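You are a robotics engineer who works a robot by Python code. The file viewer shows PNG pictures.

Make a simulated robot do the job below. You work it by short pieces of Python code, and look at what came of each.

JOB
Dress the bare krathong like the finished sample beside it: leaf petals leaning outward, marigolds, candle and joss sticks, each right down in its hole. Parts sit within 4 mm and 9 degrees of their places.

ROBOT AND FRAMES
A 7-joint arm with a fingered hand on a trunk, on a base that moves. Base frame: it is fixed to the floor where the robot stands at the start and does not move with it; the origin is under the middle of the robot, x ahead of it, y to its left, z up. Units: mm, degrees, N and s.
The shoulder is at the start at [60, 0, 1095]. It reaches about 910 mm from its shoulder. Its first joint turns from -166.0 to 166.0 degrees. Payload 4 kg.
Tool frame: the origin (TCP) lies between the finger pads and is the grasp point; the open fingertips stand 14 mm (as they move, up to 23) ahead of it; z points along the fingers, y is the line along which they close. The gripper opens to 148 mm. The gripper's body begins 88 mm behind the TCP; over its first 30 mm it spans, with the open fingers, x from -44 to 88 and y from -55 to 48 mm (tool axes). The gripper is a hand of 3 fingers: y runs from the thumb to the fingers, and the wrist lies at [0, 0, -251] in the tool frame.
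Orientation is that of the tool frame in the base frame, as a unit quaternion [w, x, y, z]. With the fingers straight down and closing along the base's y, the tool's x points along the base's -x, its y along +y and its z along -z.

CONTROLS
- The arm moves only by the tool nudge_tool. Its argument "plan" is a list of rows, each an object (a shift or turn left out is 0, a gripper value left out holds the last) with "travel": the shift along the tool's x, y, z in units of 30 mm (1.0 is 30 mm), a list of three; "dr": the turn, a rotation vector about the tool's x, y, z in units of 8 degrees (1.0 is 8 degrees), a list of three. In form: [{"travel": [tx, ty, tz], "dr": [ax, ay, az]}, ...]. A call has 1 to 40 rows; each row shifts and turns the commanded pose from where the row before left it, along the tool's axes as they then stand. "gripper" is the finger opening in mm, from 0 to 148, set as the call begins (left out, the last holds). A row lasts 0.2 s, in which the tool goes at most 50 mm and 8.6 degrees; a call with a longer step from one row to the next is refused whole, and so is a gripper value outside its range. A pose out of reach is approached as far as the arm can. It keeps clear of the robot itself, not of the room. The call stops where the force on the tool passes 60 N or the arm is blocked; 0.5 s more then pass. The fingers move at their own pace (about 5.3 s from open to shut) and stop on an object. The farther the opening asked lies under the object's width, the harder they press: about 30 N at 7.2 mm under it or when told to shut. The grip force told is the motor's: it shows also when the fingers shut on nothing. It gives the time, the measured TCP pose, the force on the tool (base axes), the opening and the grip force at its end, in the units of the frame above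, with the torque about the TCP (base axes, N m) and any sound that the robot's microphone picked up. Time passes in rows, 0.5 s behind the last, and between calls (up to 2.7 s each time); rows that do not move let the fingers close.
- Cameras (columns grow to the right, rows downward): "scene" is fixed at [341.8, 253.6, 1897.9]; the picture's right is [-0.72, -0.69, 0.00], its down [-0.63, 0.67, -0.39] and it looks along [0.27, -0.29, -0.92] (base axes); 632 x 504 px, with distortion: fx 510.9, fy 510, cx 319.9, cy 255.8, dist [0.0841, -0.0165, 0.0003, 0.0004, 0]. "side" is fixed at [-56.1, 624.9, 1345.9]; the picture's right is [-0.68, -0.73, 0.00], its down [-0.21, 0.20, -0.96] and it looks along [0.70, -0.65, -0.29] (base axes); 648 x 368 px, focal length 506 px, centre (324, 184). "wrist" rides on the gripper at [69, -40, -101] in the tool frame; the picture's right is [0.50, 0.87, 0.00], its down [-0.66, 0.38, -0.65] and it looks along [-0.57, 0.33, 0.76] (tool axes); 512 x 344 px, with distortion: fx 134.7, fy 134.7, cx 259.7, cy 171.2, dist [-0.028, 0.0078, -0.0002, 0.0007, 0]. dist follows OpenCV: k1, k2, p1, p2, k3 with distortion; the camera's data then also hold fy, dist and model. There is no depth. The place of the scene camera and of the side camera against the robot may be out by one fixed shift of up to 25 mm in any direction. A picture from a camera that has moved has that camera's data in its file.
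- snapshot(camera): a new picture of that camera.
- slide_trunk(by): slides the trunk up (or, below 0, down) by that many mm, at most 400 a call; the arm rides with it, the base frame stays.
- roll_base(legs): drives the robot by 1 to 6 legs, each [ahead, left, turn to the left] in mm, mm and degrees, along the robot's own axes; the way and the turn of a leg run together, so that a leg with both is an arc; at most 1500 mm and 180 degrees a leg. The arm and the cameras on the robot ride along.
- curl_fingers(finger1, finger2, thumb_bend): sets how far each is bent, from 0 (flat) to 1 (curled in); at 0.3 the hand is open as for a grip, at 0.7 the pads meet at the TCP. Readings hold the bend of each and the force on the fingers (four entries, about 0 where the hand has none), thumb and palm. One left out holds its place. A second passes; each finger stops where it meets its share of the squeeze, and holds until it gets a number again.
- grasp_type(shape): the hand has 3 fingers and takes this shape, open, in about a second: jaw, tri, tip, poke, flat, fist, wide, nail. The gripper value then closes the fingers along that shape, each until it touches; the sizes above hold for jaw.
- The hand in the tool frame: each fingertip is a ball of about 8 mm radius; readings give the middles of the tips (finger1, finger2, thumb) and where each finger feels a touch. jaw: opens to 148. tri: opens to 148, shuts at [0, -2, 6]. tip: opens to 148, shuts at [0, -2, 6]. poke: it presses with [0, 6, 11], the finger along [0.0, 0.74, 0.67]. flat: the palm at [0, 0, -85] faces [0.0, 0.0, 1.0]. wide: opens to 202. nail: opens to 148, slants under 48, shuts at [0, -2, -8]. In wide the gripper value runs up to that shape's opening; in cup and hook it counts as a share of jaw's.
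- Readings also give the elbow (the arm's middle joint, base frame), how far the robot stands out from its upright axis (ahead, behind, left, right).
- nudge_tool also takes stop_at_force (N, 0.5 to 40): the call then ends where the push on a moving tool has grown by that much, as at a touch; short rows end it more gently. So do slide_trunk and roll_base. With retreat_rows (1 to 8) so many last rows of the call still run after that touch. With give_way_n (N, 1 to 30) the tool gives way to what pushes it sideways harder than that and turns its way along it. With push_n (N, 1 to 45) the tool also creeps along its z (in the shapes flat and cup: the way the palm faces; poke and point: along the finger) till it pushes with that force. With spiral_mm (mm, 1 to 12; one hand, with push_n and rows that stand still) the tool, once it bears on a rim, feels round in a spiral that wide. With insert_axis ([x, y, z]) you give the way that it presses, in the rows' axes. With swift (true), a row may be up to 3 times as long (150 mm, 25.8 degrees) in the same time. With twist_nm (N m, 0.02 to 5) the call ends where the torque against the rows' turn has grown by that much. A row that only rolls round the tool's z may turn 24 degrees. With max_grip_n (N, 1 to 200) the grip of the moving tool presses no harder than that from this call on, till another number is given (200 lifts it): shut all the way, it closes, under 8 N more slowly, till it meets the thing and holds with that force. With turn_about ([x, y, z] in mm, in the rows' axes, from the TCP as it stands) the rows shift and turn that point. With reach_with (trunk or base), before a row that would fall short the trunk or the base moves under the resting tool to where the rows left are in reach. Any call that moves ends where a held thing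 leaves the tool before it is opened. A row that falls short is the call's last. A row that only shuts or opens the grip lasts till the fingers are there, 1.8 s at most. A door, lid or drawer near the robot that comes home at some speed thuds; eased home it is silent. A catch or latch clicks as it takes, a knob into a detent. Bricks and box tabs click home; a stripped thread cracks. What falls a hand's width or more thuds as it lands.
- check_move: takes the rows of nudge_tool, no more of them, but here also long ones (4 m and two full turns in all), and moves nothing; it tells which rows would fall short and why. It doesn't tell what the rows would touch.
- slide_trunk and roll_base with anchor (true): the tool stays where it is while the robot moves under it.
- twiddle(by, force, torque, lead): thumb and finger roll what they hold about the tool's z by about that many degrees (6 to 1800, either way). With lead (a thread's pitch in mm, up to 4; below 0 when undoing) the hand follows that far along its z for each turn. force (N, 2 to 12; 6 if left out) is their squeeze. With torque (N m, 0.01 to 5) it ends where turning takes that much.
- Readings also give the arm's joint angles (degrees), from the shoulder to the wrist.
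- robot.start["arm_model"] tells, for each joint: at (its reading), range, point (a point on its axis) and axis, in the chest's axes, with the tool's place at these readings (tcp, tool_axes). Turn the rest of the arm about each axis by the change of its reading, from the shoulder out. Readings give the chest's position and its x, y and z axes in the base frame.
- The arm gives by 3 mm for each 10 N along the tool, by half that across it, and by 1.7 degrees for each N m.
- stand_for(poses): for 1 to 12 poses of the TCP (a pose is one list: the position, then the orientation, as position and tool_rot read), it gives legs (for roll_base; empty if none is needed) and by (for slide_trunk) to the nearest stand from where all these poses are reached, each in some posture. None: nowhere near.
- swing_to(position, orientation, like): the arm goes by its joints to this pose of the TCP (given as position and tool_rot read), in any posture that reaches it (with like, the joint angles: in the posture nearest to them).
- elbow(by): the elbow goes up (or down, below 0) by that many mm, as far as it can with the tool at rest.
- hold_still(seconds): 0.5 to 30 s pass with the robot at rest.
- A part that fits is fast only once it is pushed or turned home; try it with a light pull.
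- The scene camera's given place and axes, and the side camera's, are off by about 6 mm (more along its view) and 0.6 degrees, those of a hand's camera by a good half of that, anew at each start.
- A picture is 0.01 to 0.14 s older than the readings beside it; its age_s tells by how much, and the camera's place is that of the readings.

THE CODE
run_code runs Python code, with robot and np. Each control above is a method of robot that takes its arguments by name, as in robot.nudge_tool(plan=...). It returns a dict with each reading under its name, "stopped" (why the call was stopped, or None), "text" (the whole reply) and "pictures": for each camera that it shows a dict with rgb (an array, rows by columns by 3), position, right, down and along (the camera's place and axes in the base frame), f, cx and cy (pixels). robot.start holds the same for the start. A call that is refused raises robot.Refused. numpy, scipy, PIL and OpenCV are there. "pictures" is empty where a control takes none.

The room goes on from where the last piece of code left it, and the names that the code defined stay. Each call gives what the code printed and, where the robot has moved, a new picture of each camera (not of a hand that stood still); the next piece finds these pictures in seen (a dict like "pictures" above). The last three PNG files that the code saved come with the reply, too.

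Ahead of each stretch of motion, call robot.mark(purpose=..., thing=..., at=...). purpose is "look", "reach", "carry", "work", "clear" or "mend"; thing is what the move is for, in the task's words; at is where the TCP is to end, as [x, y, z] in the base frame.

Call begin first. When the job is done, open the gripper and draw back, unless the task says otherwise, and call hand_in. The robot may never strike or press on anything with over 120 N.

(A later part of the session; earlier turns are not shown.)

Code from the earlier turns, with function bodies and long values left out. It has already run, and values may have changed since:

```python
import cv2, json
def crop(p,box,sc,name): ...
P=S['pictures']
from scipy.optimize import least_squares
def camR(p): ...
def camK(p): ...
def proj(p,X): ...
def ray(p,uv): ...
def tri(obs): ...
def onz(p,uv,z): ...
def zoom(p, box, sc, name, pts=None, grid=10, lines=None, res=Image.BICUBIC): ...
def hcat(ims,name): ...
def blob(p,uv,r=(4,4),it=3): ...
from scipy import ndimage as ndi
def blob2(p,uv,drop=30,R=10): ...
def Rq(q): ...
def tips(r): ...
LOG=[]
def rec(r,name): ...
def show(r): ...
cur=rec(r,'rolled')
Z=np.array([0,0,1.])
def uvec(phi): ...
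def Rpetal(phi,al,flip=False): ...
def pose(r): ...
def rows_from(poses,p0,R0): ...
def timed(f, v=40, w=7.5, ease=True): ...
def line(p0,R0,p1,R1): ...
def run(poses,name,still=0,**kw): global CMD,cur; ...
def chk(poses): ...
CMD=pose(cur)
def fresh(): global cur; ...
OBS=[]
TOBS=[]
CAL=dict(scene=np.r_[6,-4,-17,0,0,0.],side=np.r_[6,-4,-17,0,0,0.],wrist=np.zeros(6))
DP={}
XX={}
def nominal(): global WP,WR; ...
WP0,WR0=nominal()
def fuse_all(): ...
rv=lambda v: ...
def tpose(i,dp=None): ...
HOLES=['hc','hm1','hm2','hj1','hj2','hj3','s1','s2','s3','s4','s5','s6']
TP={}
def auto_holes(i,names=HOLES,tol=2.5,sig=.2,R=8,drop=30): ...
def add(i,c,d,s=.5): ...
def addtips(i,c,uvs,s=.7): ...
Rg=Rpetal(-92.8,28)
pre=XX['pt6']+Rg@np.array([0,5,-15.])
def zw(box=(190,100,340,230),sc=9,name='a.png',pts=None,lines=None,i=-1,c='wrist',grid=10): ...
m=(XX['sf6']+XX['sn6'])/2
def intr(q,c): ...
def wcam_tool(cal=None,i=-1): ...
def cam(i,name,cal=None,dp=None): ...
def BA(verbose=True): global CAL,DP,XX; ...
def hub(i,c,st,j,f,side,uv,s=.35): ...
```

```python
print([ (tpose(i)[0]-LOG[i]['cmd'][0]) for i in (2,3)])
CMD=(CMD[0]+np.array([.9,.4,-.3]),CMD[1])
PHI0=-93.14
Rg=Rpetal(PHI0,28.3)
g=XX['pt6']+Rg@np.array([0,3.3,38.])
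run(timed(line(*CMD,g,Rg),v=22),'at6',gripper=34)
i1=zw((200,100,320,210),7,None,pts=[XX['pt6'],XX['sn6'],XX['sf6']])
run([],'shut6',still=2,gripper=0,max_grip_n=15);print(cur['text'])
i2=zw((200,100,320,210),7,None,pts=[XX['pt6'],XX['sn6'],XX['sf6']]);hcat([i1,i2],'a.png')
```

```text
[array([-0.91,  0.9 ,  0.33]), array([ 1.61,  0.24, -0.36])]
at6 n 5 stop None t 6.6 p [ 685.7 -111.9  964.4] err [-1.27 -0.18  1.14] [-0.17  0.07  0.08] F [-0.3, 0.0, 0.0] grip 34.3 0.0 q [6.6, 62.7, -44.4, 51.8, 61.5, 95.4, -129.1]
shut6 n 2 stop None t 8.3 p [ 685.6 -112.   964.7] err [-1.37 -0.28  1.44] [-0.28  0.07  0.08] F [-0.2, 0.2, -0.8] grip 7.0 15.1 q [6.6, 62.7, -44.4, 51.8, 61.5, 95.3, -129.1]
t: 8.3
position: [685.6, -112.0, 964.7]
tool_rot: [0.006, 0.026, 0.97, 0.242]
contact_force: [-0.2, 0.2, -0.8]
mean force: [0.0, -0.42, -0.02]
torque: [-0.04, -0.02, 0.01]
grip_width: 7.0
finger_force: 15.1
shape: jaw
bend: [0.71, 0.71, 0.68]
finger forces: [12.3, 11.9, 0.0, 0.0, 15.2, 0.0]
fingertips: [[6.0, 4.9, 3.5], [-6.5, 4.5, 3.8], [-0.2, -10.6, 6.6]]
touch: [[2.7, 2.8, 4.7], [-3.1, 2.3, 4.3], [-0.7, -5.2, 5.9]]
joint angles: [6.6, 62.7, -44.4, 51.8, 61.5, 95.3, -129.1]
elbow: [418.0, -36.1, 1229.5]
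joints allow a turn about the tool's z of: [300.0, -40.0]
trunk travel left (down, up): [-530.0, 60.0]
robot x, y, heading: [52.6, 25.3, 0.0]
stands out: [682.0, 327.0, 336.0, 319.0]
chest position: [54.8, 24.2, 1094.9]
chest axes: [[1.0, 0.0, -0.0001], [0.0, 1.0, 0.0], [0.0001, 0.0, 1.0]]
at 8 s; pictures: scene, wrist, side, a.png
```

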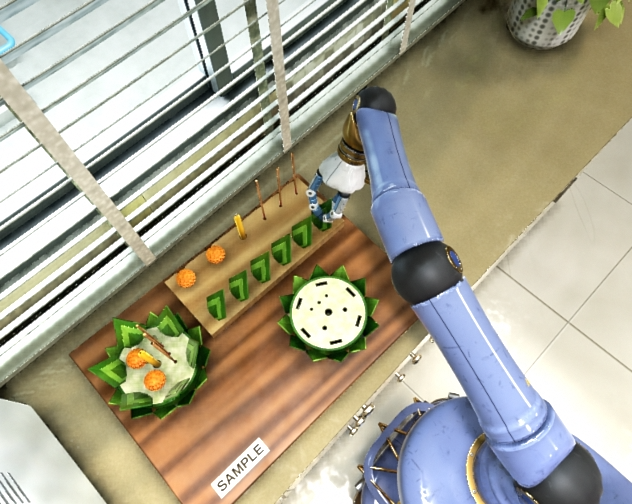

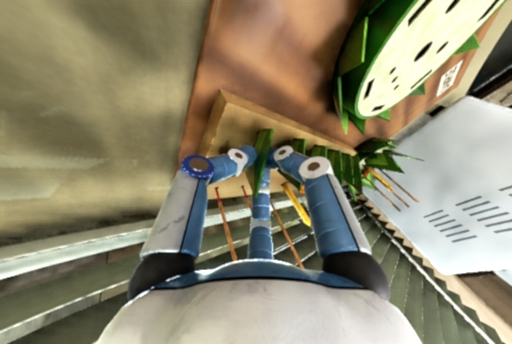

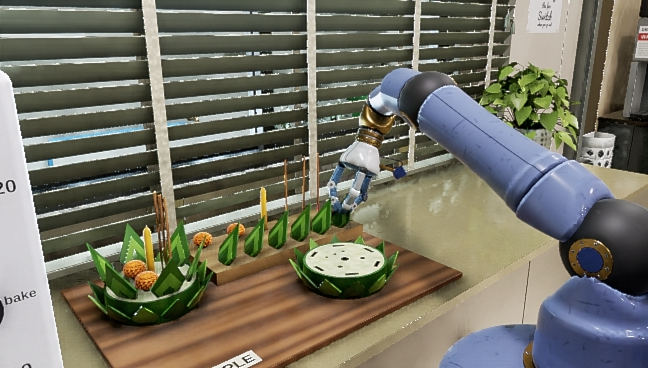

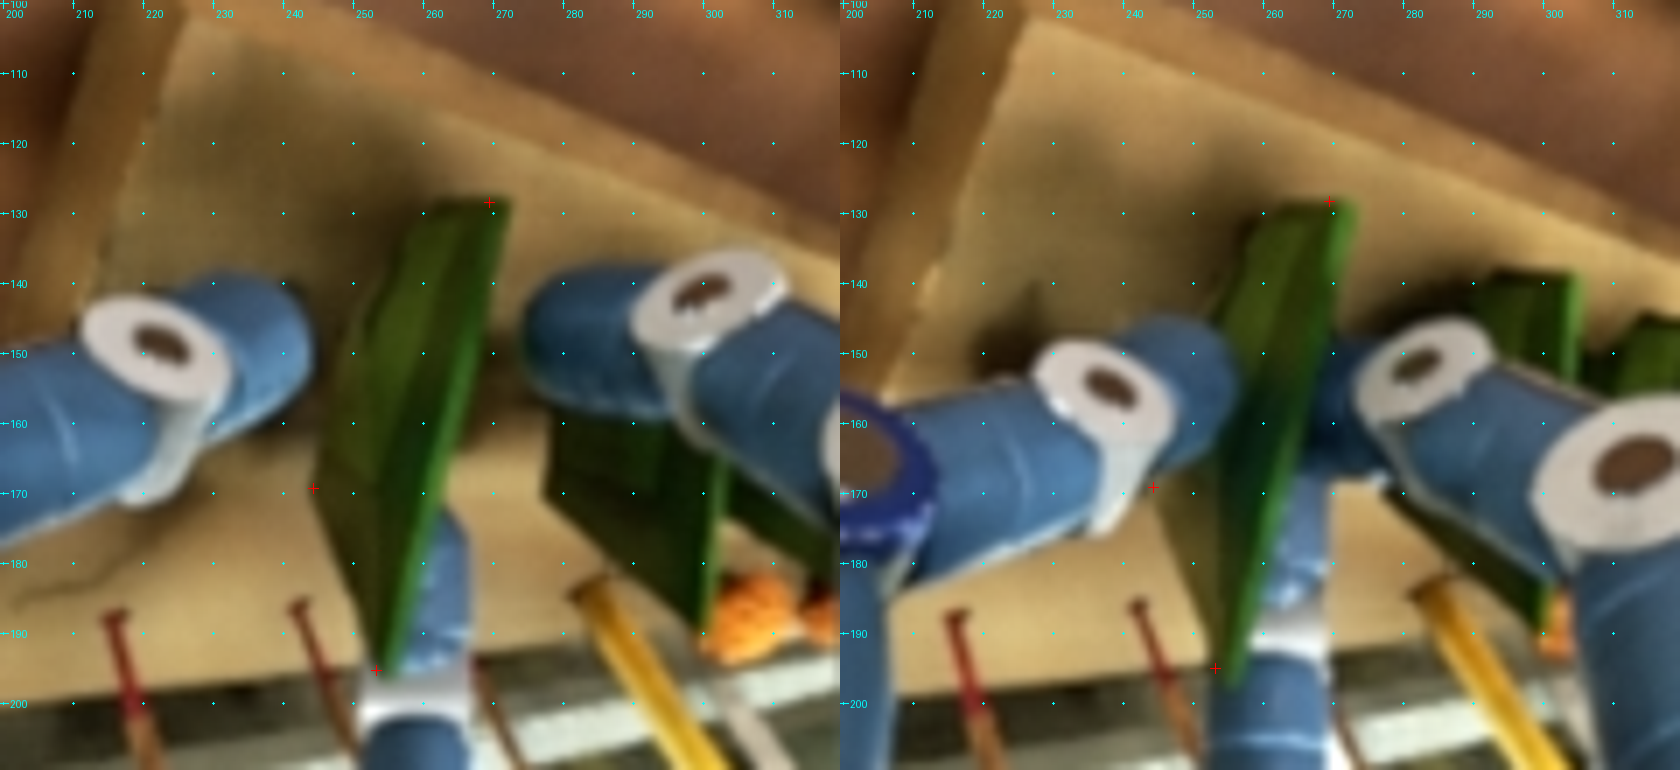

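```python
robot.mark(purpose='carry',thing='leaf petal',at=[534,-46,976])
d=uvec(PHI0)*np.sin(np.radians(10))+Z*np.cos(np.radians(10))
p0=CMD[0].copy()
run([(p0+d*s,Rg) for s in (2,5,8)],'lift6a',stop_at_force=6);print(cur['fingertips'],cur['torque'])
hcat([zw((220,100,310,210),9,None,pts=[]),zw((315,170,375,240),12,None,c='side',pts=[])],'a.png')
```

```text
lift6a n 3 stop None t 9.4 p [ 684.3 -112.4  971.5] err [-2.59  0.71  0.36] [-0.17  0.07  0.08] F [-0.2, 0.1, 0.9] grip 7.1 15.0 q [7.0, 62.3, -44.3, 50.9, 61.3, 96.2, -128.5]
[[6.0, 4.9, 3.5], [-6.5, 4.5, 3.8], [-0.2, -11.2, 6.6]] [0.0, 0.0, 0.0]
at 9 s; pictures: scene, wrist, side, a.png
```

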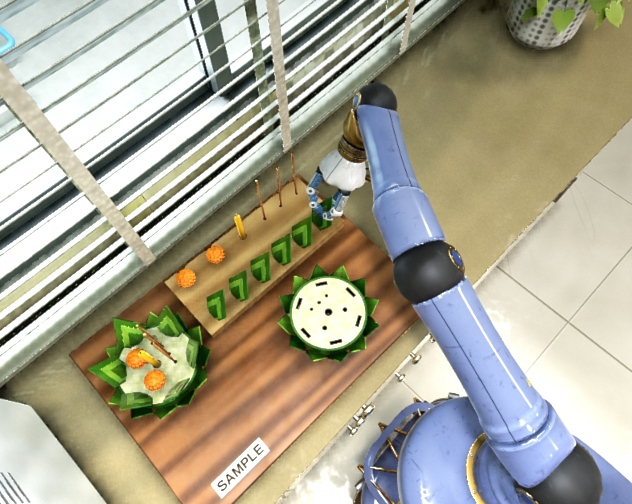

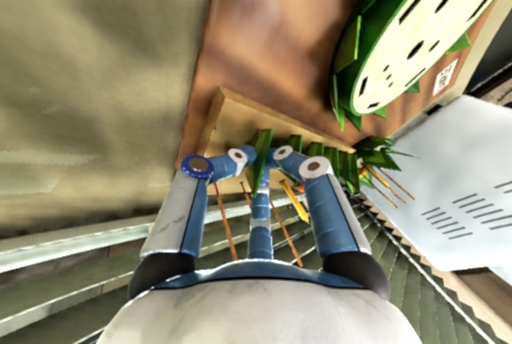

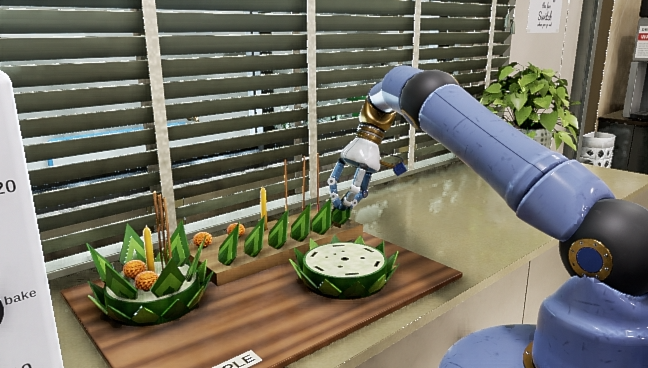

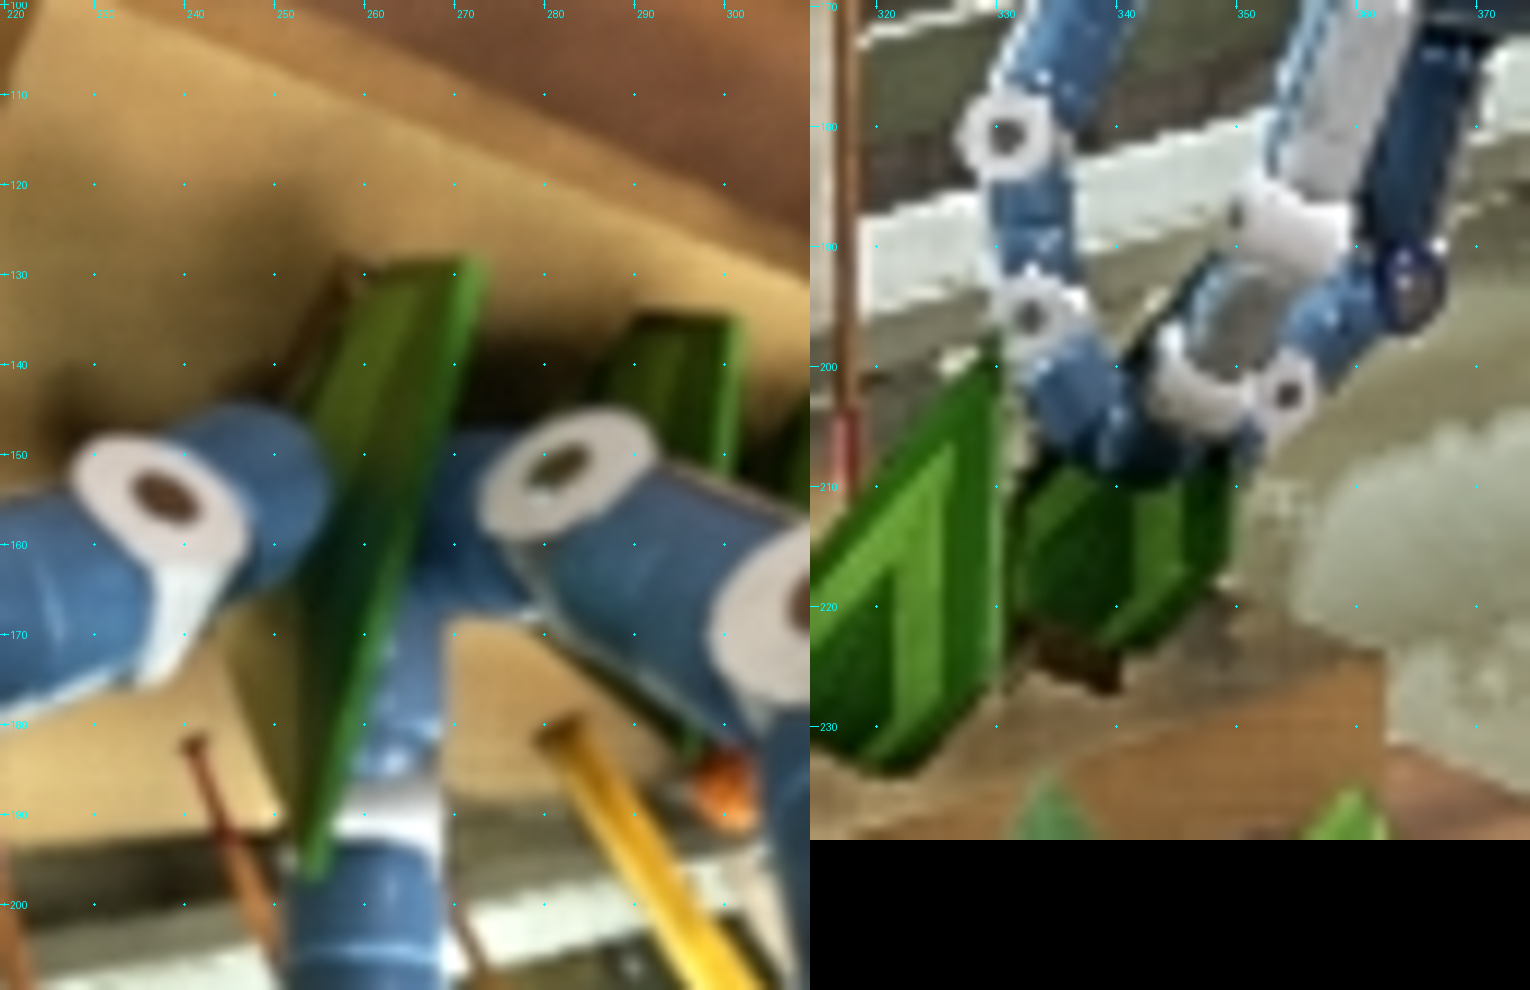

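```python
run(timed(line(*CMD,CMD[0]+[0,0.5,38],Rg),v=18),'lift6b');print(cur['fingertips'],cur['torque'])
hcat([zw((220,100,310,210),9,None,pts=[]),zw((315,160,375,240),12,None,c='side',pts=[])],'a.png')
zw((290,165,360,240),12,'b.png',c='scene',pts=[])
```

```text
lift6b n 4 stop None t 10.7 p [ 683.4 -113.  1009.3] err [-3.49 -0.39  0.16] [-0.17  0.07  0.08] F [-0.4, -0.7, 0.6] grip 7.8 15.0 q [8.0, 59.9, -44.0, 47.8, 60.0, 99.6, -125.5]
[[6.0, 4.9, 3.5], [-6.1, 3.6, 4.3], [-0.2, -11.2, 6.6]] [-0.04, -0.01, -0.02]
at 11 s; pictures: scene, wrist, side, a.png, b.png
```

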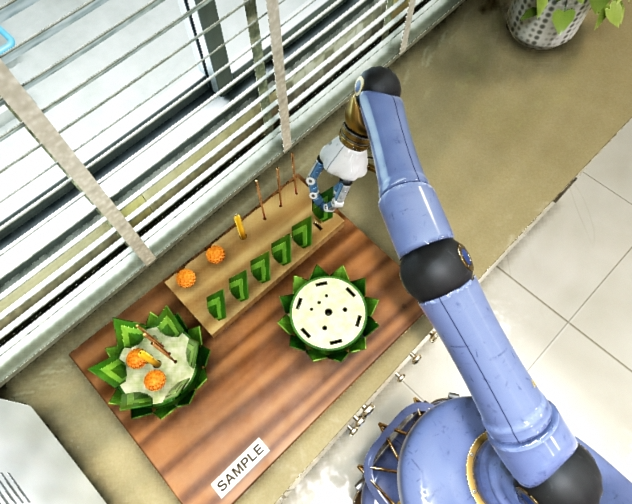

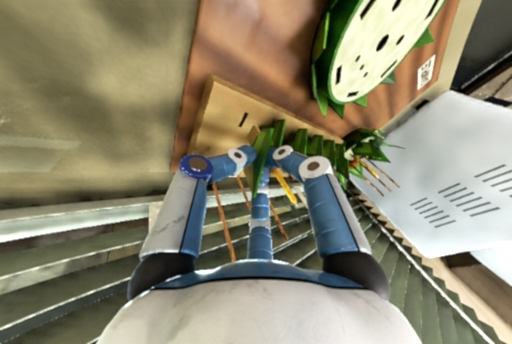

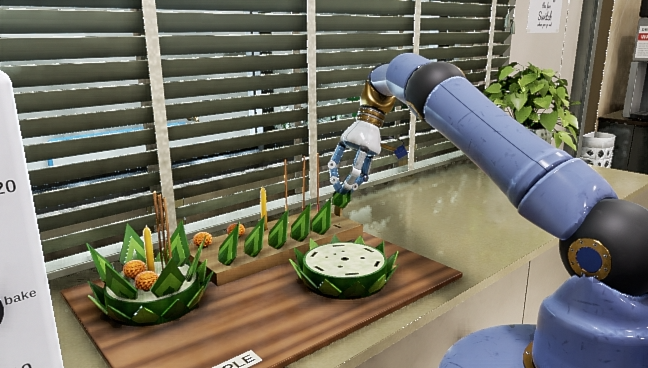

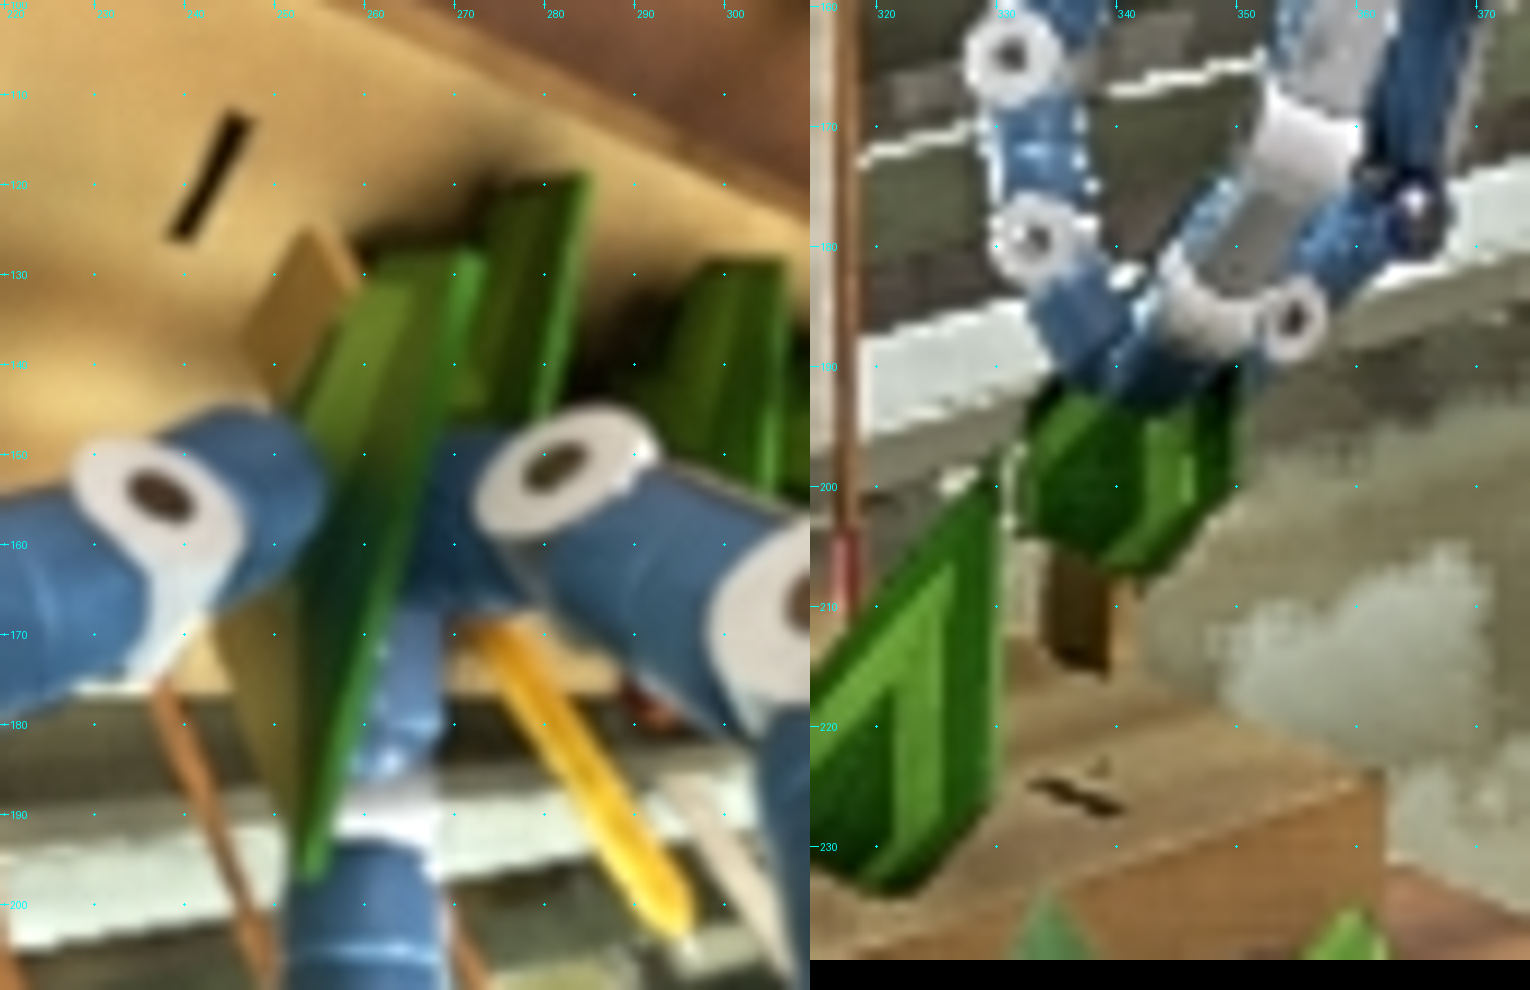

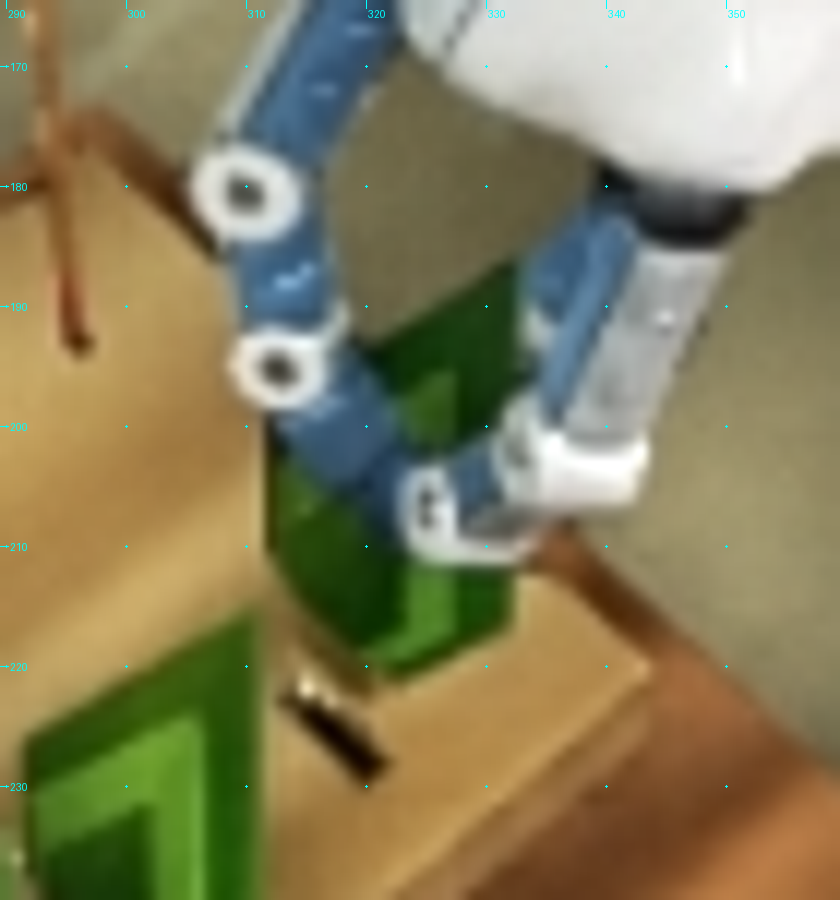

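```python
print([ (i,e['name']) for i,e in enumerate(LOG)])
for i in (4,5,6,7): auto_holes(i,['hc','hm2','hj1','hj2','hj3','s6'],R=9)
add(4,'wrist',dict(jb3=(216.2,187.5),jb2=(242.4,186)),.4)
add(5,'wrist',dict(jb3=(216.1,187.5),jb2=(242.1,185.9)),.4)
add(6,'wrist',dict(jb2=(241,182.4)),.4)
add(7,'wrist',dict(rs6=(242.8,119.4)),.25);add(7,'scene',dict(rs6=(317.2,225.6)),.35);add(7,'side',dict(rs6=(336.8,225.9)),.35)
add(7,'wrist',dict(ct=(296,205.2)),.6)
XX['rs6']=np.array([688,-95,925.])
TP.update(Sp=np.array([47,9,-38.]),Sd=np.array([26,8.3,-6.]))
for a in [('side','p',2,-1,(331.3,164)),('side','d',2,-1,(333.3,179.3)),('scene','p',2,-1,(309.9,180.6)),('scene','d',2,-1,(312.7,195.3))]: hub(7,a[0],'S',*a[1:])
for a in [('side','p',2,-1,(330.7,180.7)),('side','d',2,-1,(332.8,195.9))]: hub(6,a[0],'S',*a[1:])
BA()
for i in range(2,8): print(i,LOG[i]['name'],'vis-cmd',tpose(i)[0]-LOG[i]['cmd'][0],'read-vis',pose(LOG[i])[0]-tpose(i)[0],DP[i])
for k in ['hc','pt6','rs6','s2']:print(k,XX[k])
def intool(i,X): p,R=tpose(i);return (np.array(X)-p)@R
print('slot in tool at grasp',intool(5,XX['rs6']),intool(5,XX['pt6']))
cw,cs,cc=cam(7,'wrist'),cam(7,'side'),cam(7,'scene')
for n,o in dict(bn=[(cw,(254,125)),(cs,(339,215.8))],bf=[(cw,(247,137.5)),(cs,(334,213.7))],tn=[(cw,(259,131.5)),(cs,(339.5,207))],tip=[(cw,(254.2,197.3)),(cc,(332.8,185.5))],sn=[(cw,(271.8,127.6)),(cc,(332.3,216.5)),(cs,(350,200.5))]).items():
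    X,e=tri([(c,np.array(u)) for c,u in o]);print(n,X,intool(7,X),e)
print(onz(cw,[(244.8,111.8),(247.9,112.7),(240.9,126.6),(237.9,126.2)],925.3))
```

```text
[(0, 'start'), (1, 'rolled'), (2, 'way1'), (3, 'pre6'), (4, 'at6'), (5, 'shut6'), (6, 'lift6a'), (7, 'lift6b')]
hc [ 2.43 -1.21] 119 False; hm2 [ 3.6  -2.29] 57 False; hj1 [ 2.46 -1.32] 30 False; hj2 [ 2.38 -1.23] 25 False; hj3 [ 2.38 -1.24] 18 False; s6 [ 1.95 -0.88] 53 True; 
hc [ 2.43 -1.32] 119 False; hm2 [ 3.54 -2.3 ] 53 False; hj1 [ 2.45 -1.37] 30 False; hj2 [ 2.25 -1.2 ] 23 False; hj3 [ 2.21 -1.13] 18 True; s6 [ 1.86 -0.88] 53 True; 
hc [ 2.19 -1.91] 118 False; hm2 [ 2.94 -2.57] 48 False; hj1 [ 2.15 -1.81] 25 False; hj2 [ 2.11 -1.87] 21 False; hj3 [ 1.89 -1.61] 17 True; s6 [ 1.75 -1.43] 49 True; 
hc [ 0.9  -1.89] 115 True; hm2 [ 1.13 -1.95] 42 True; hj1 [ 0.64 -1.58] 24 True; hj2 [ 0.5  -1.34] 16 True; hj3 [ 0.59 -1.35] 15 True; s6 [ 0.65 -1.23] 51 True; 
cost 64.10351821411021 306 {'scene': array([ 4.63, -0.26, -5.23,  0.04, -0.23, -0.17,  0.06, -0.25, -0.26]), 'side': array([  6.04,   2.5 , -11.17,   0.35,  -0.18,  -0.15,   0.21,  -0.2 ,  -0.25]), 'wrist': array([-4.07,  2.22,  3.29, -0.12,  0.15,  0.27, -0.1 , -0.21, -0.21])} 
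sd [0.42 0.35 0.58 0.16 0.13 0.11 0.21 0.31 0.32] [0.47 0.58 0.64] [0.77 0.72 0.78]
[(3, 'wrist', 'T', [288.2, 145.8], [-1.01, 2.17])]
2 way1 vis-cmd [-1.41  0.96  0.48] read-vis [0.81 0.2  0.05] [-0.19  0.14 -0.51 -0.02  0.04  0.04]
3 pre6 vis-cmd [ 0.59  0.29 -0.1 ] read-vis [ 0.82 -0.09 -0.43] [-1.23  0.04  0.34  0.02  0.09  0.1 ]
4 at6 vis-cmd [-1.5 -0.6  0.7] read-vis [0.24 0.42 0.44] [ 0.27 -0.3  -0.36 -0.03 -0.01 -0.04]
5 shut6 vis-cmd [-1.62 -0.48  0.91] read-vis [0.25 0.2  0.53] [ 0.25 -0.07 -0.39 -0.03 -0.02 -0.04]
6 lift6a vis-cmd [-1.67  0.76  0.31] read-vis [-0.93 -0.06  0.05] [ 0.59 -0.16  0.1  -0.   -0.   -0.06]
7 lift6b vis-cmd [-2.84  0.14  0.32] read-vis [-0.65 -0.53 -0.16] [ 0.08  0.58  0.49  0.03 -0.01 -0.  ]
hc [537.8   31.5  938.99]
pt6 [ 684.79 -132.5   995.4 ]
rs6 [685.64 -94.81 925.17]
s2 [534.16 -27.98 938.99]
slot in tool at grasp [ 0.61 -2.99 42.59] [ -0.51  -3.24 -37.11]
bn [677.24 -93.1  950.77] [  7.86 -10.95  60.7 ] [array([0.1 , 0.41]), array([0.17, 0.15])]
bf [695.31 -94.87 950.87] [-10.29 -11.6   60.24] [array([-0.05, -0.21]), array([-0.09, -0.09])]
tn [676.03 -95.18 969.27] [ 8.95 -4.11 43.38] [array([0.49, 2.07]), array([0.77, 0.76])]
tip [ 682.44 -134.74 1043.12] [  0.4   -3.81 -40.21] [array([-0.05,  0.08]), array([0.  , 0.03])]
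sn [ 655.61 -104.56  989.81] [28.83 -3.67 20.32] [array([-1. , -0.4]), array([-0.46,  0.61]), array([ 0.26, -0.6 ])]
[[674.7  -96.88 925.3 ]
 [674.69 -92.16 925.3 ]
 [696.23 -93.42 925.3 ]
 [696.58 -98.   925.3 ]]
at 11 s; pictures: none, as the robot has not moved
```

```python
def slotphi():
    a=np.mean([((np.degrees(np.arctan2(*(XX['s%d'%i]-XX['hc'])[1::-1]))+60*(i-2)+93+180)%360-180) for i in range(1,7)])-93
    return {i:a-60*(i-2) for i in range(1,7)}
SPH=slotphi();print(SPH)
def rect(c,X,half=16,res=.25,phi=0):
    a=np.arange(-half,half+1e-6,res);A,B=np.meshgrid(a,a)
    W=X+A[...,None]*uvec(phi)-B[...,None]*uvec(phi+90)
    uv=proj(c,W.reshape(-1,3)).reshape(*A.shape,2).astype(np.float32)
    return cv2.remap(c['rgb'],uv[...,0],uv[...,1],cv2.INTER_CUBIC),W
def hole_obs(c,k):
    slot=k[0]=='s';phi=SPH[int(k[1])] if slot else 0
    rad={'c':6.6,'m':4,'j':2.8}.get(k[1],0)
    im,W=rect(c,XX[k],half=17 if slot else rad+7,phi=phi);g=im[...,:2].astype(float).mean(2)
    inside=np.linalg.norm(W-XX['hc'],axis=2)<67.5
    bg=np.percentile(g[inside],70)
    if bg<90: return None
    n=g.shape[0]//2;lo=g[n-14:n+15,n-14:n+15].min()
    if bg-lo<50: return None
    th=bg-.35*(bg-lo);lab,_=ndi.label((g<th)&inside)
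    yy,xx=np.mgrid[:g.shape[0],:g.shape[1]];l=lab.flat[np.argmin(np.where(lab>0,(xx-n)**2+(yy-n)**2,1e9))];m=lab==l
    if m[0].any() or m[-1].any() or m[:,0].any() or m[:,-1].any() or (ndi.binary_dilation(m)&~inside).any(): return None
    w=np.clip((th-g)/(.3*(bg-lo)),0,1)*m;area=w.sum()/16/(105 if slot else np.pi*rad**2)
    if not .72<area<1.45: return None
    X=(W*w[...,None]).sum((0,1))/w.sum()
    if np.linalg.norm(X-XX[k])>4.5: return None
    return proj(c,X)[0],X-XX[k],area
FILLED=set()
def refit(i):
    L=[o for o in OBS if o[0]==i and o[1]=='wrist']
    if not L: return
    f=lambda d:np.r_[((proj(cam(i,'wrist',dp={i:d}),[XX[o[2]] for o in L])-[o[3] for o in L])/np.array([o[4] for o in L])[:,None]).ravel(),d[:3]/.55,d[3:]/.11]
    s=least_squares(f,np.zeros(6),loss='soft_l1',f_scale=2);DP[i]=s.x
    print('dp',s.x,'res',{o[2]:round(float(np.linalg.norm(r)*o[4]),2) for o,r in zip(L,s.fun[:-6].reshape(-1,2))})
def loc(i=-1,skip=()):
    i=i%len(LOG);OBS[:]=[o for o in OBS if not(o[0]==i and o[1]=='wrist' and o[2] in HOLES)]
    c=cam(i,'wrist')
    for k in HOLES:
        if k in skip or k in LOG[i].setdefault('filled',set(FILLED)): continue
        o=hole_obs(c,k)
        if o: OBS.append((i,'wrist',k,o[0],.2))
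    refit(i)
for i in (3,4,5,6,7): loc(i)
BA()
TAB=np.array([-.3,-11.6,60.6])
R1=Rpetal(SPH[2],25);h=XX['s2']+Z*5-R1@TAB+[1.5,-.4,0]
def bez(p0,R0,ctrl,p1,R1,Rf=None):
    Pn=np.array([p0,*ctrl,p1],float);n=len(Pn)-1
    from math import comb
    L=line(p0,R0,p1,R1)
    return lambda s:(sum(comb(n,k)*s**k*(1-s)**(n-k)*Pn[k] for k in range(n+1)),Rf(s) if Rf else L(s)[1])
print(h)
run(timed(bez(*CMD,[CMD[0]+[-30,0,22],h+[0,0,35]],h,R1)),'hov2');loc(skip=['s2'])
def tabbox(B,ax,wd,w=9.7,t=1.5,L=20):
    n=np.cross(ax,wd);q=[B+wd*a*w+n*b*t for a,b in((1,1),(1,-1),(-1,-1),(-1,1),(1,1))]
    return [q]+[[x,x-ax*L] for x in q[:4]]
def slotbox(i):
    u,v=uvec(SPH[i]),uvec(SPH[i]+90);return [XX['s%d'%i]+u*a*2.4+v*b*10.9 for a,b in((1,1),(1,-1),(-1,-1),(-1,1),(1,1))]
p,R=tpose(-1);print('tab-slot',p+R@TAB-XX['s2'])
AX=np.array([0,-np.sin(np.radians(25)),np.cos(np.radians(25))])
hcat([zw((230,105,285,160),14,None,pts=[]),zw((230,105,285,160),14,None,pts=[],lines=tabbox(p+R@TAB,R@AX,R[:,0])+[slotbox(2)])],'a.png')
```

```text
{1: np.float64(-33.54543796984929), 2: np.float64(-93.54543796984929), 3: np.float64(-153.54543796984927), 4: np.float64(-213.54543796984927), 5: np.float64(-273.5454379698493), 6: np.float64(-333.5454379698493)}
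dp [-1.42 -0.06  0.36  0.01  0.09  0.05] res {'pt6': 0.18, 'jb2': 0.2, 'jb1': 0.15, 'jt2': 0.17, 'jt1': 0.48, 'ct': 0.44, 'm2': 0.21, 'm1': 0.12, 'sn6': 0.18, 'sf6': 0.08, 'jbc': 0.24, 'hc': 0.14, 'hm1': 0.14, 'hm2': 0.08, 'hj1': 0.09, 'hj2': 0.08, 'hj3': 0.03, 's1': 0.01, 's4': 0.22, 's6': 0.12}
dp [ 0.34 -0.34 -0.38 -0.04 -0.   -0.05] res {'jb3': 0.12, 'jb2': 0.04, 'hc': 0.2, 'hm2': 0.18, 'hj1': 0.22, 'hj2': 0.03, 'hj3': 0.11, 's1': 0.3, 's6': 0.08}
dp [ 0.44 -0.16 -0.4  -0.01  0.    0.01] res {'jb3': 0.25, 'jb2': 0.15, 'hc': 0.18, 'hm2': 0.24, 'hj1': 0.11, 'hj2': 0.08, 'hj3': 0.03, 's1': 0.45, 's5': 0.16, 's6': 0.06}
dp [ 0.87 -0.5   0.18  0.02  0.03  0.02] res {'jb2': 0.12, 'hc': 0.27, 'hm2': 0.11, 'hj1': 0.13, 'hj2': 0.15, 'hj3': 0.01, 's1': 0.38, 's5': 0.15, 's6': 0.13}
dp [0.25 0.53 0.5  0.05 0.   0.08] res {'rs6': 0.19, 'ct': 0.3, 'hc': 0.12, 'hm2': 0.25, 'hj1': 0.02, 'hj2': 0.09, 'hj3': 0.05, 's1': 0.15, 's5': 0.49, 's6': 0.16}
cost 69.32720941816947 350 {'scene': array([ 5.67, -0.69, -5.32,  0.06, -0.17, -0.2 ,  0.03, -0.23, -0.25]), 'side': array([  6.67,   2.03, -10.9 ,   0.36,  -0.16,  -0.16,   0.17,  -0.21,  -0.24]), 'wrist': array([-4.12,  2.18,  3.22, -0.15,  0.19,  0.27, -0.13, -0.19, -0.2 ])} 
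sd [0.4  0.33 0.57 0.14 0.12 0.11 0.21 0.29 0.31] [0.46 0.55 0.6 ] [0.75 0.71 0.77]
[(3, 'wrist', 'T', [288.2, 145.8], [-1.04, 2.16])]
[ 534.24  -43.43 1004.04]
hov2 n 7 stop None t 12.6 p [ 531.5  -41.3 1004.4] err [-2.74  2.13  0.36] [ 0.43 -0.14 -0.12] F [0.0, -0.6, 0.2] grip 7.4 15.3 q [-19.4, 33.8, -56.5, 103.5, 50.0, 79.6, -141.9]
dp [ 0.13 -0.64 -0.46 -0.04 -0.01  0.05] res {'hc': 0.04, 'hm1': 0.04, 'hm2': 0.14, 's3': 0.12, 's4': 0.1, 's5': 0.21}
tab-slot [-0.84  1.32  5.19]
at 13 s; pictures: scene, wrist, side, a.png
```

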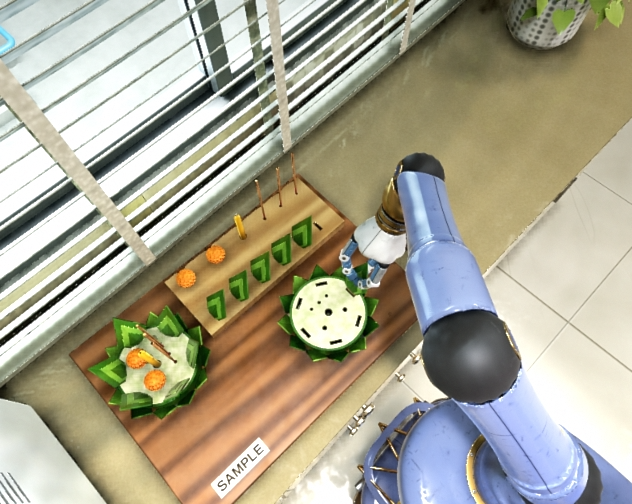

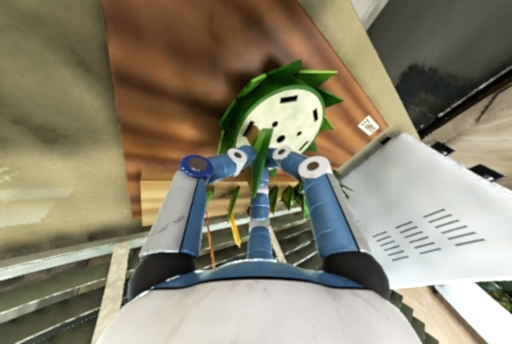

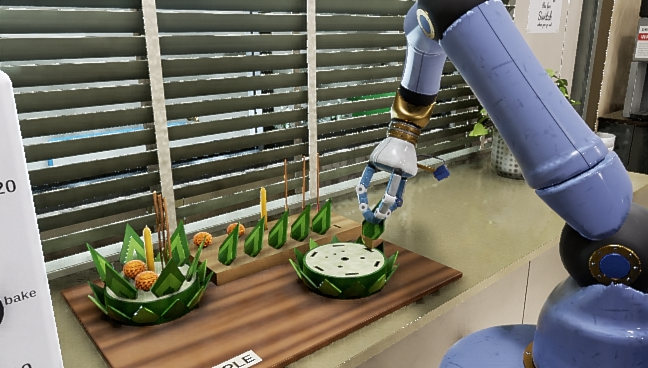

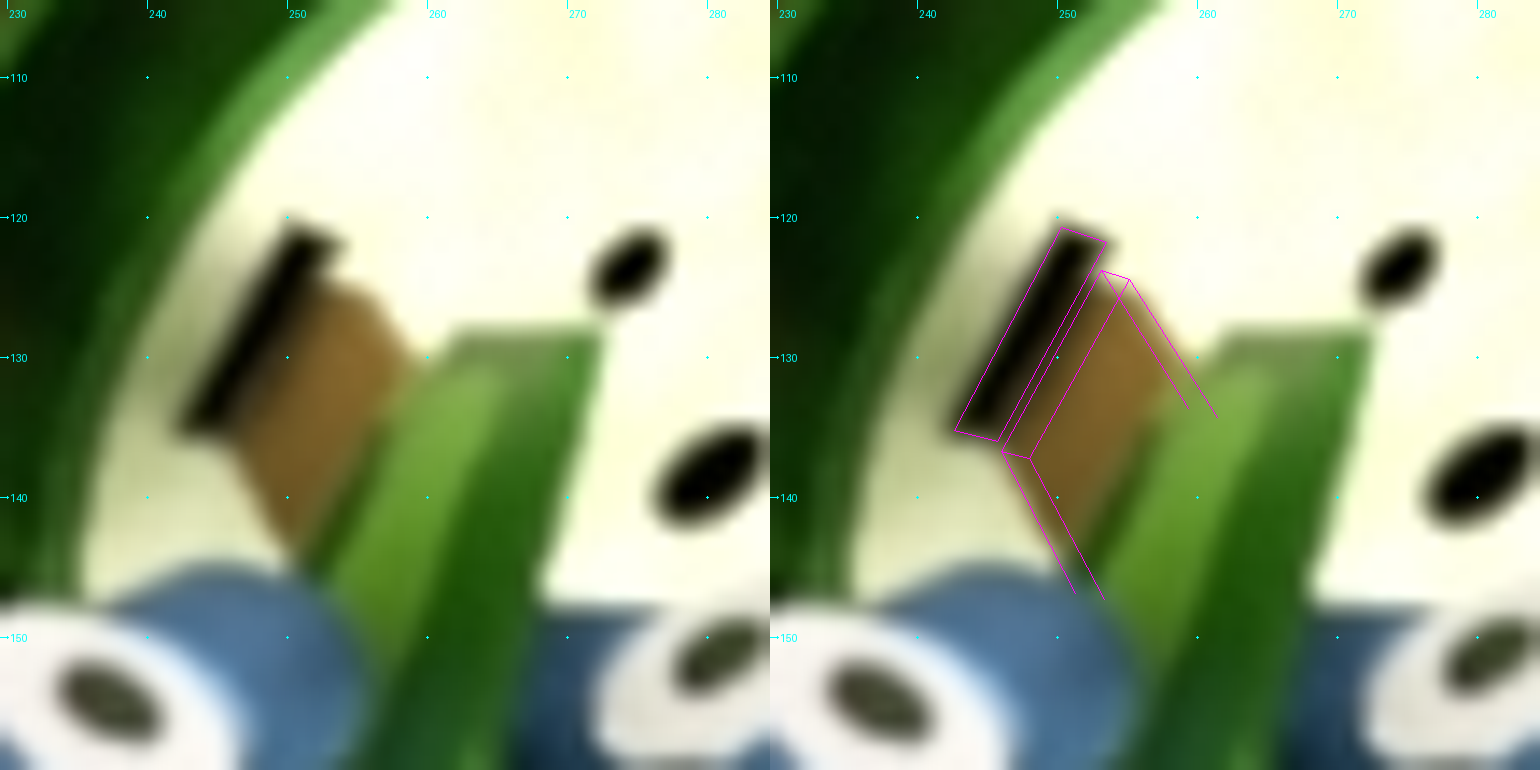

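```python
BA()
TAB=np.array([-.9,-11.6,60.6])
p,R=tpose(-1);print('tab-slot',p+R@TAB-XX['s2'],DP[len(LOG)-1])
hcat([zw((350,205,395,260),14,None,c='side',pts=[]),zw((350,205,395,260),14,None,c='side',pts=[],lines=tabbox(p+R@TAB,R@AX,R[:,0],w=9.1)+[slotbox(2)])],'a.png')
```

```text
cost 71.08552319280767 362 {'scene': array([ 5.99, -0.86, -4.93,  0.09, -0.16, -0.22,  0.02, -0.22, -0.25]), 'side': array([  6.75,   2.38, -10.5 ,   0.38,  -0.16,  -0.18,   0.16,  -0.22,  -0.24]), 'wrist': array([-4.11,  2.14,  3.15, -0.16,  0.19,  0.28, -0.14, -0.23, -0.19])} 
sd [0.39 0.32 0.57 0.14 0.12 0.11 0.21 0.29 0.31] [0.42 0.52 0.58] [0.75 0.7  0.76]
[(3, 'wrist', 'T', [288.2, 145.8], [-1.06, 2.14])]
tab-slot [-0.22  1.27  5.19] [ 0.09 -0.45 -0.37 -0.04 -0.01  0.03]
at 13 s; pictures: a.png
```

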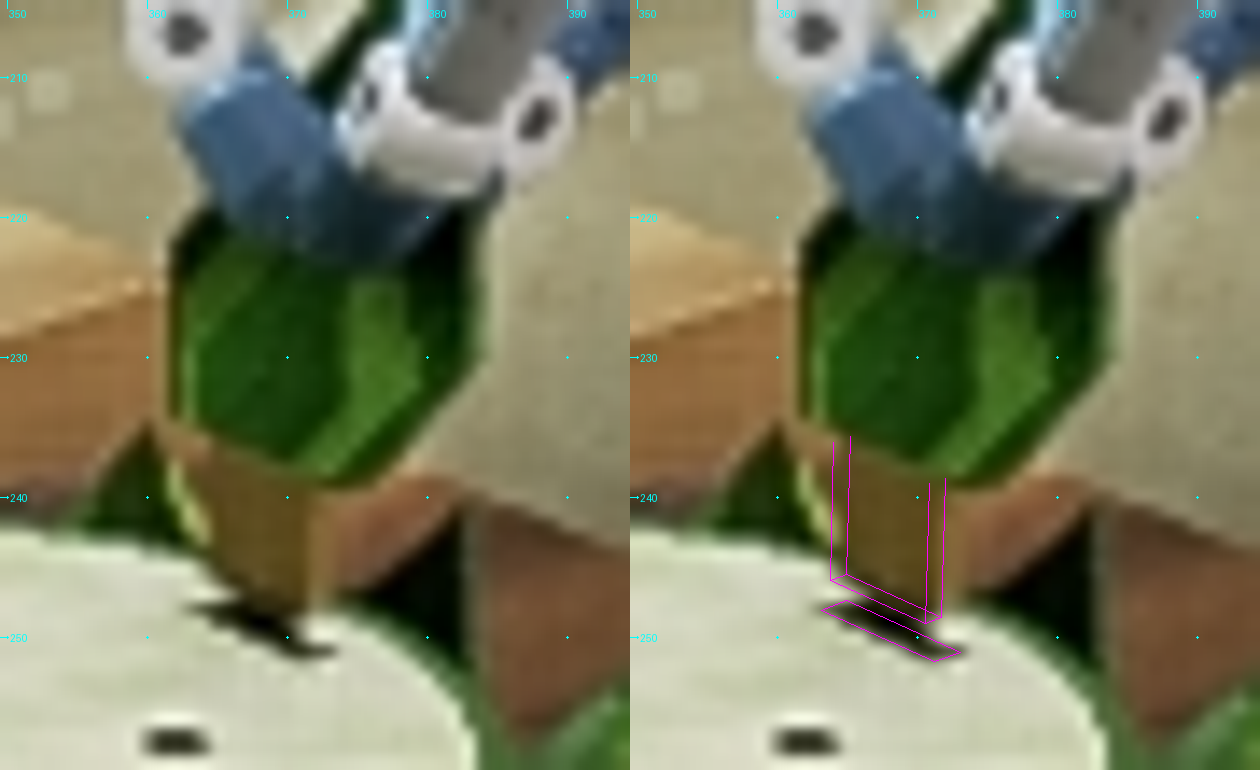

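```python
def down(dxy,dz,name,F=3,step=5,dR=None):
    global CMD
    CMD=tpose(-1);p0,R0=CMD;q=p0+np.r_[dxy[:2],0];R1=R0 if dR is None else dR@R0
    n=int(np.ceil((dz-1.5)/step))
    e=run([(q-Z*1.5,R1)]+[(q-Z*(1.5+(dz-1.5)*(k+1)/n),R1) for k in range(n)],name,stop_at_force=F)
    if 'sound' in e['text'].lower(): print(e['text'])
    return e
down([.5,-.9],26,'ins2');loc(skip=['s2']);p,R=tpose(-1);print('tab-slot',p+R@TAB-XX['s2'])
hcat([zw((225,105,295,205),8,None,pts=[],lines=[slotbox(2)]),zw((350,205,395,262),14,None,c='side',pts=[])],'a.png')
```

```text
ins2 n 6 stop stopped in row 6: the force on the tool changed by as much as was asked; the commanded pose now lies on the row's line, as far along as the tool got t 14.7 p [533.8 -42.3 977.8] err [ 1.61  0.44 -0.44] [ 0.12  0.12 -0.04] F [0.6, -0.7, -0.1] grip 5.2 15.0 q [-17.5, 36.2, -54.2, 104.5, 51.9, 77.2, -144.2]
tab-slot [  2.39   0.85 -21.1 ]
at 15 s; pictures: scene, wrist, side, a.png
```

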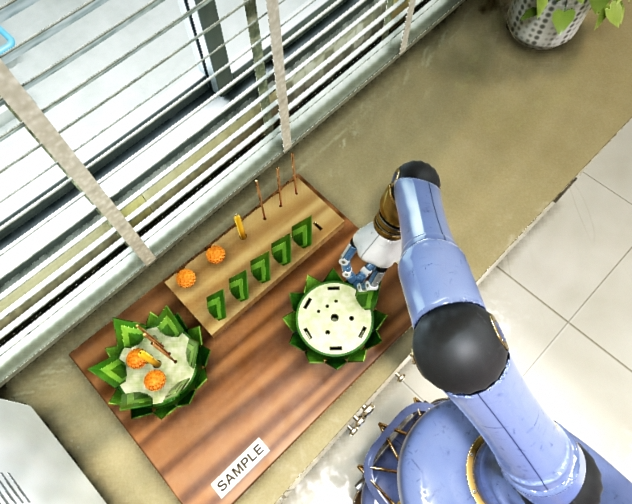

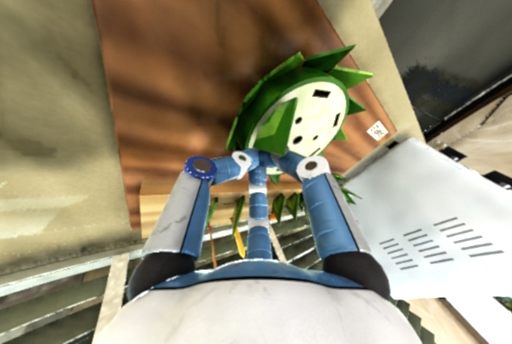

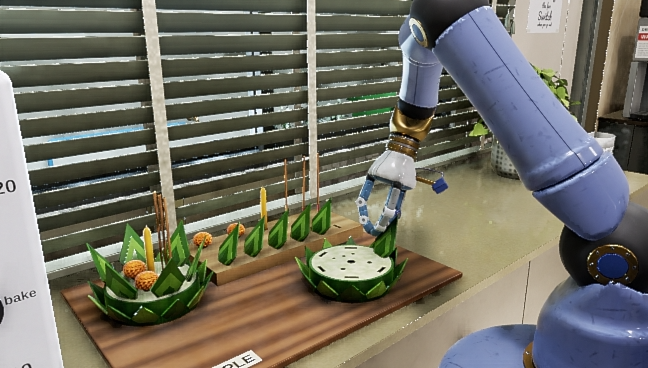

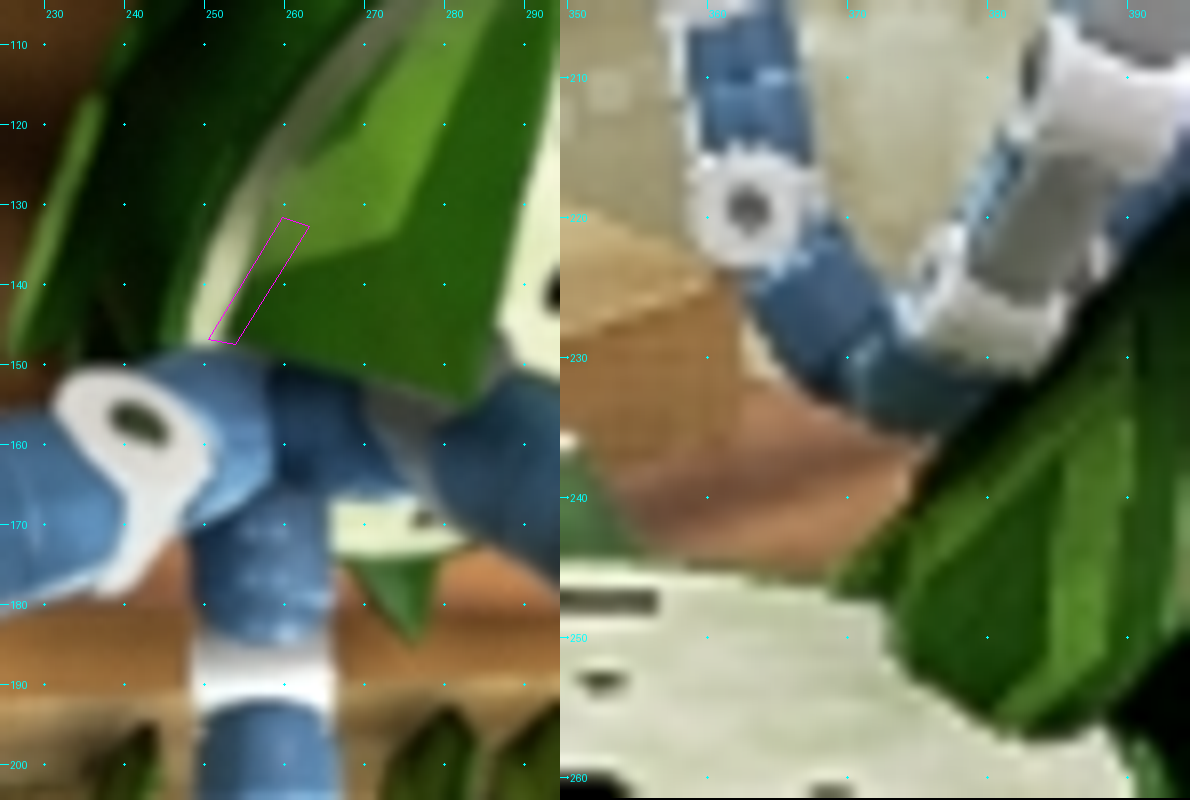

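```python
print(cur['text'])
zw((200,35,380,205),7,'a.png',pts=[])
zw((290,180,430,310),9,'b.png',c='side',pts=[])
zw((275,240,400,375),9,'c.png',c='scene',pts=[XX[k] for k in HOLES])
```

```text
t: 14.7
position: [533.8, -42.3, 977.8]
tool_rot: [0.007, 0.031, 0.975, 0.22]
contact_force: [0.6, -0.7, -0.1]
torque: [0.02, 0.03, 0.02]
grip_width: 5.2
finger_force: 15.0
shape: jaw
bend: [0.71, 0.71, 0.69]
finger forces: [0.0, 0.0, 0.0, 0.0, 0.1, 0.0]
fingertips: [[6.4, 2.3, 4.1], [-6.6, 1.5, 4.5], [0.8, -7.1, 4.6]]
joint angles: [-17.5, 36.2, -54.2, 104.5, 51.9, 77.2, -144.2]
elbow: [328.8, 61.1, 1354.6]
joints allow a turn about the tool's z of: [330.0, -30.0]
trunk travel left (down, up): [-530.0, 60.0]
robot x, y, heading: [52.6, 25.3, 0.0]
stands out: [530.0, 327.0, 337.0, 286.0]
chest position: [54.8, 24.3, 1094.8]
chest axes: [[1.0, 0.0, -0.0001], [0.0, 1.0, 0.0], [0.0001, 0.0, 1.0]]
stopped in row 6: the force on the tool changed by as much as was asked; the commanded pose now lies on the row's line, as far along as the tool got
at 15 s; pictures: a.png, b.png, c.png
```

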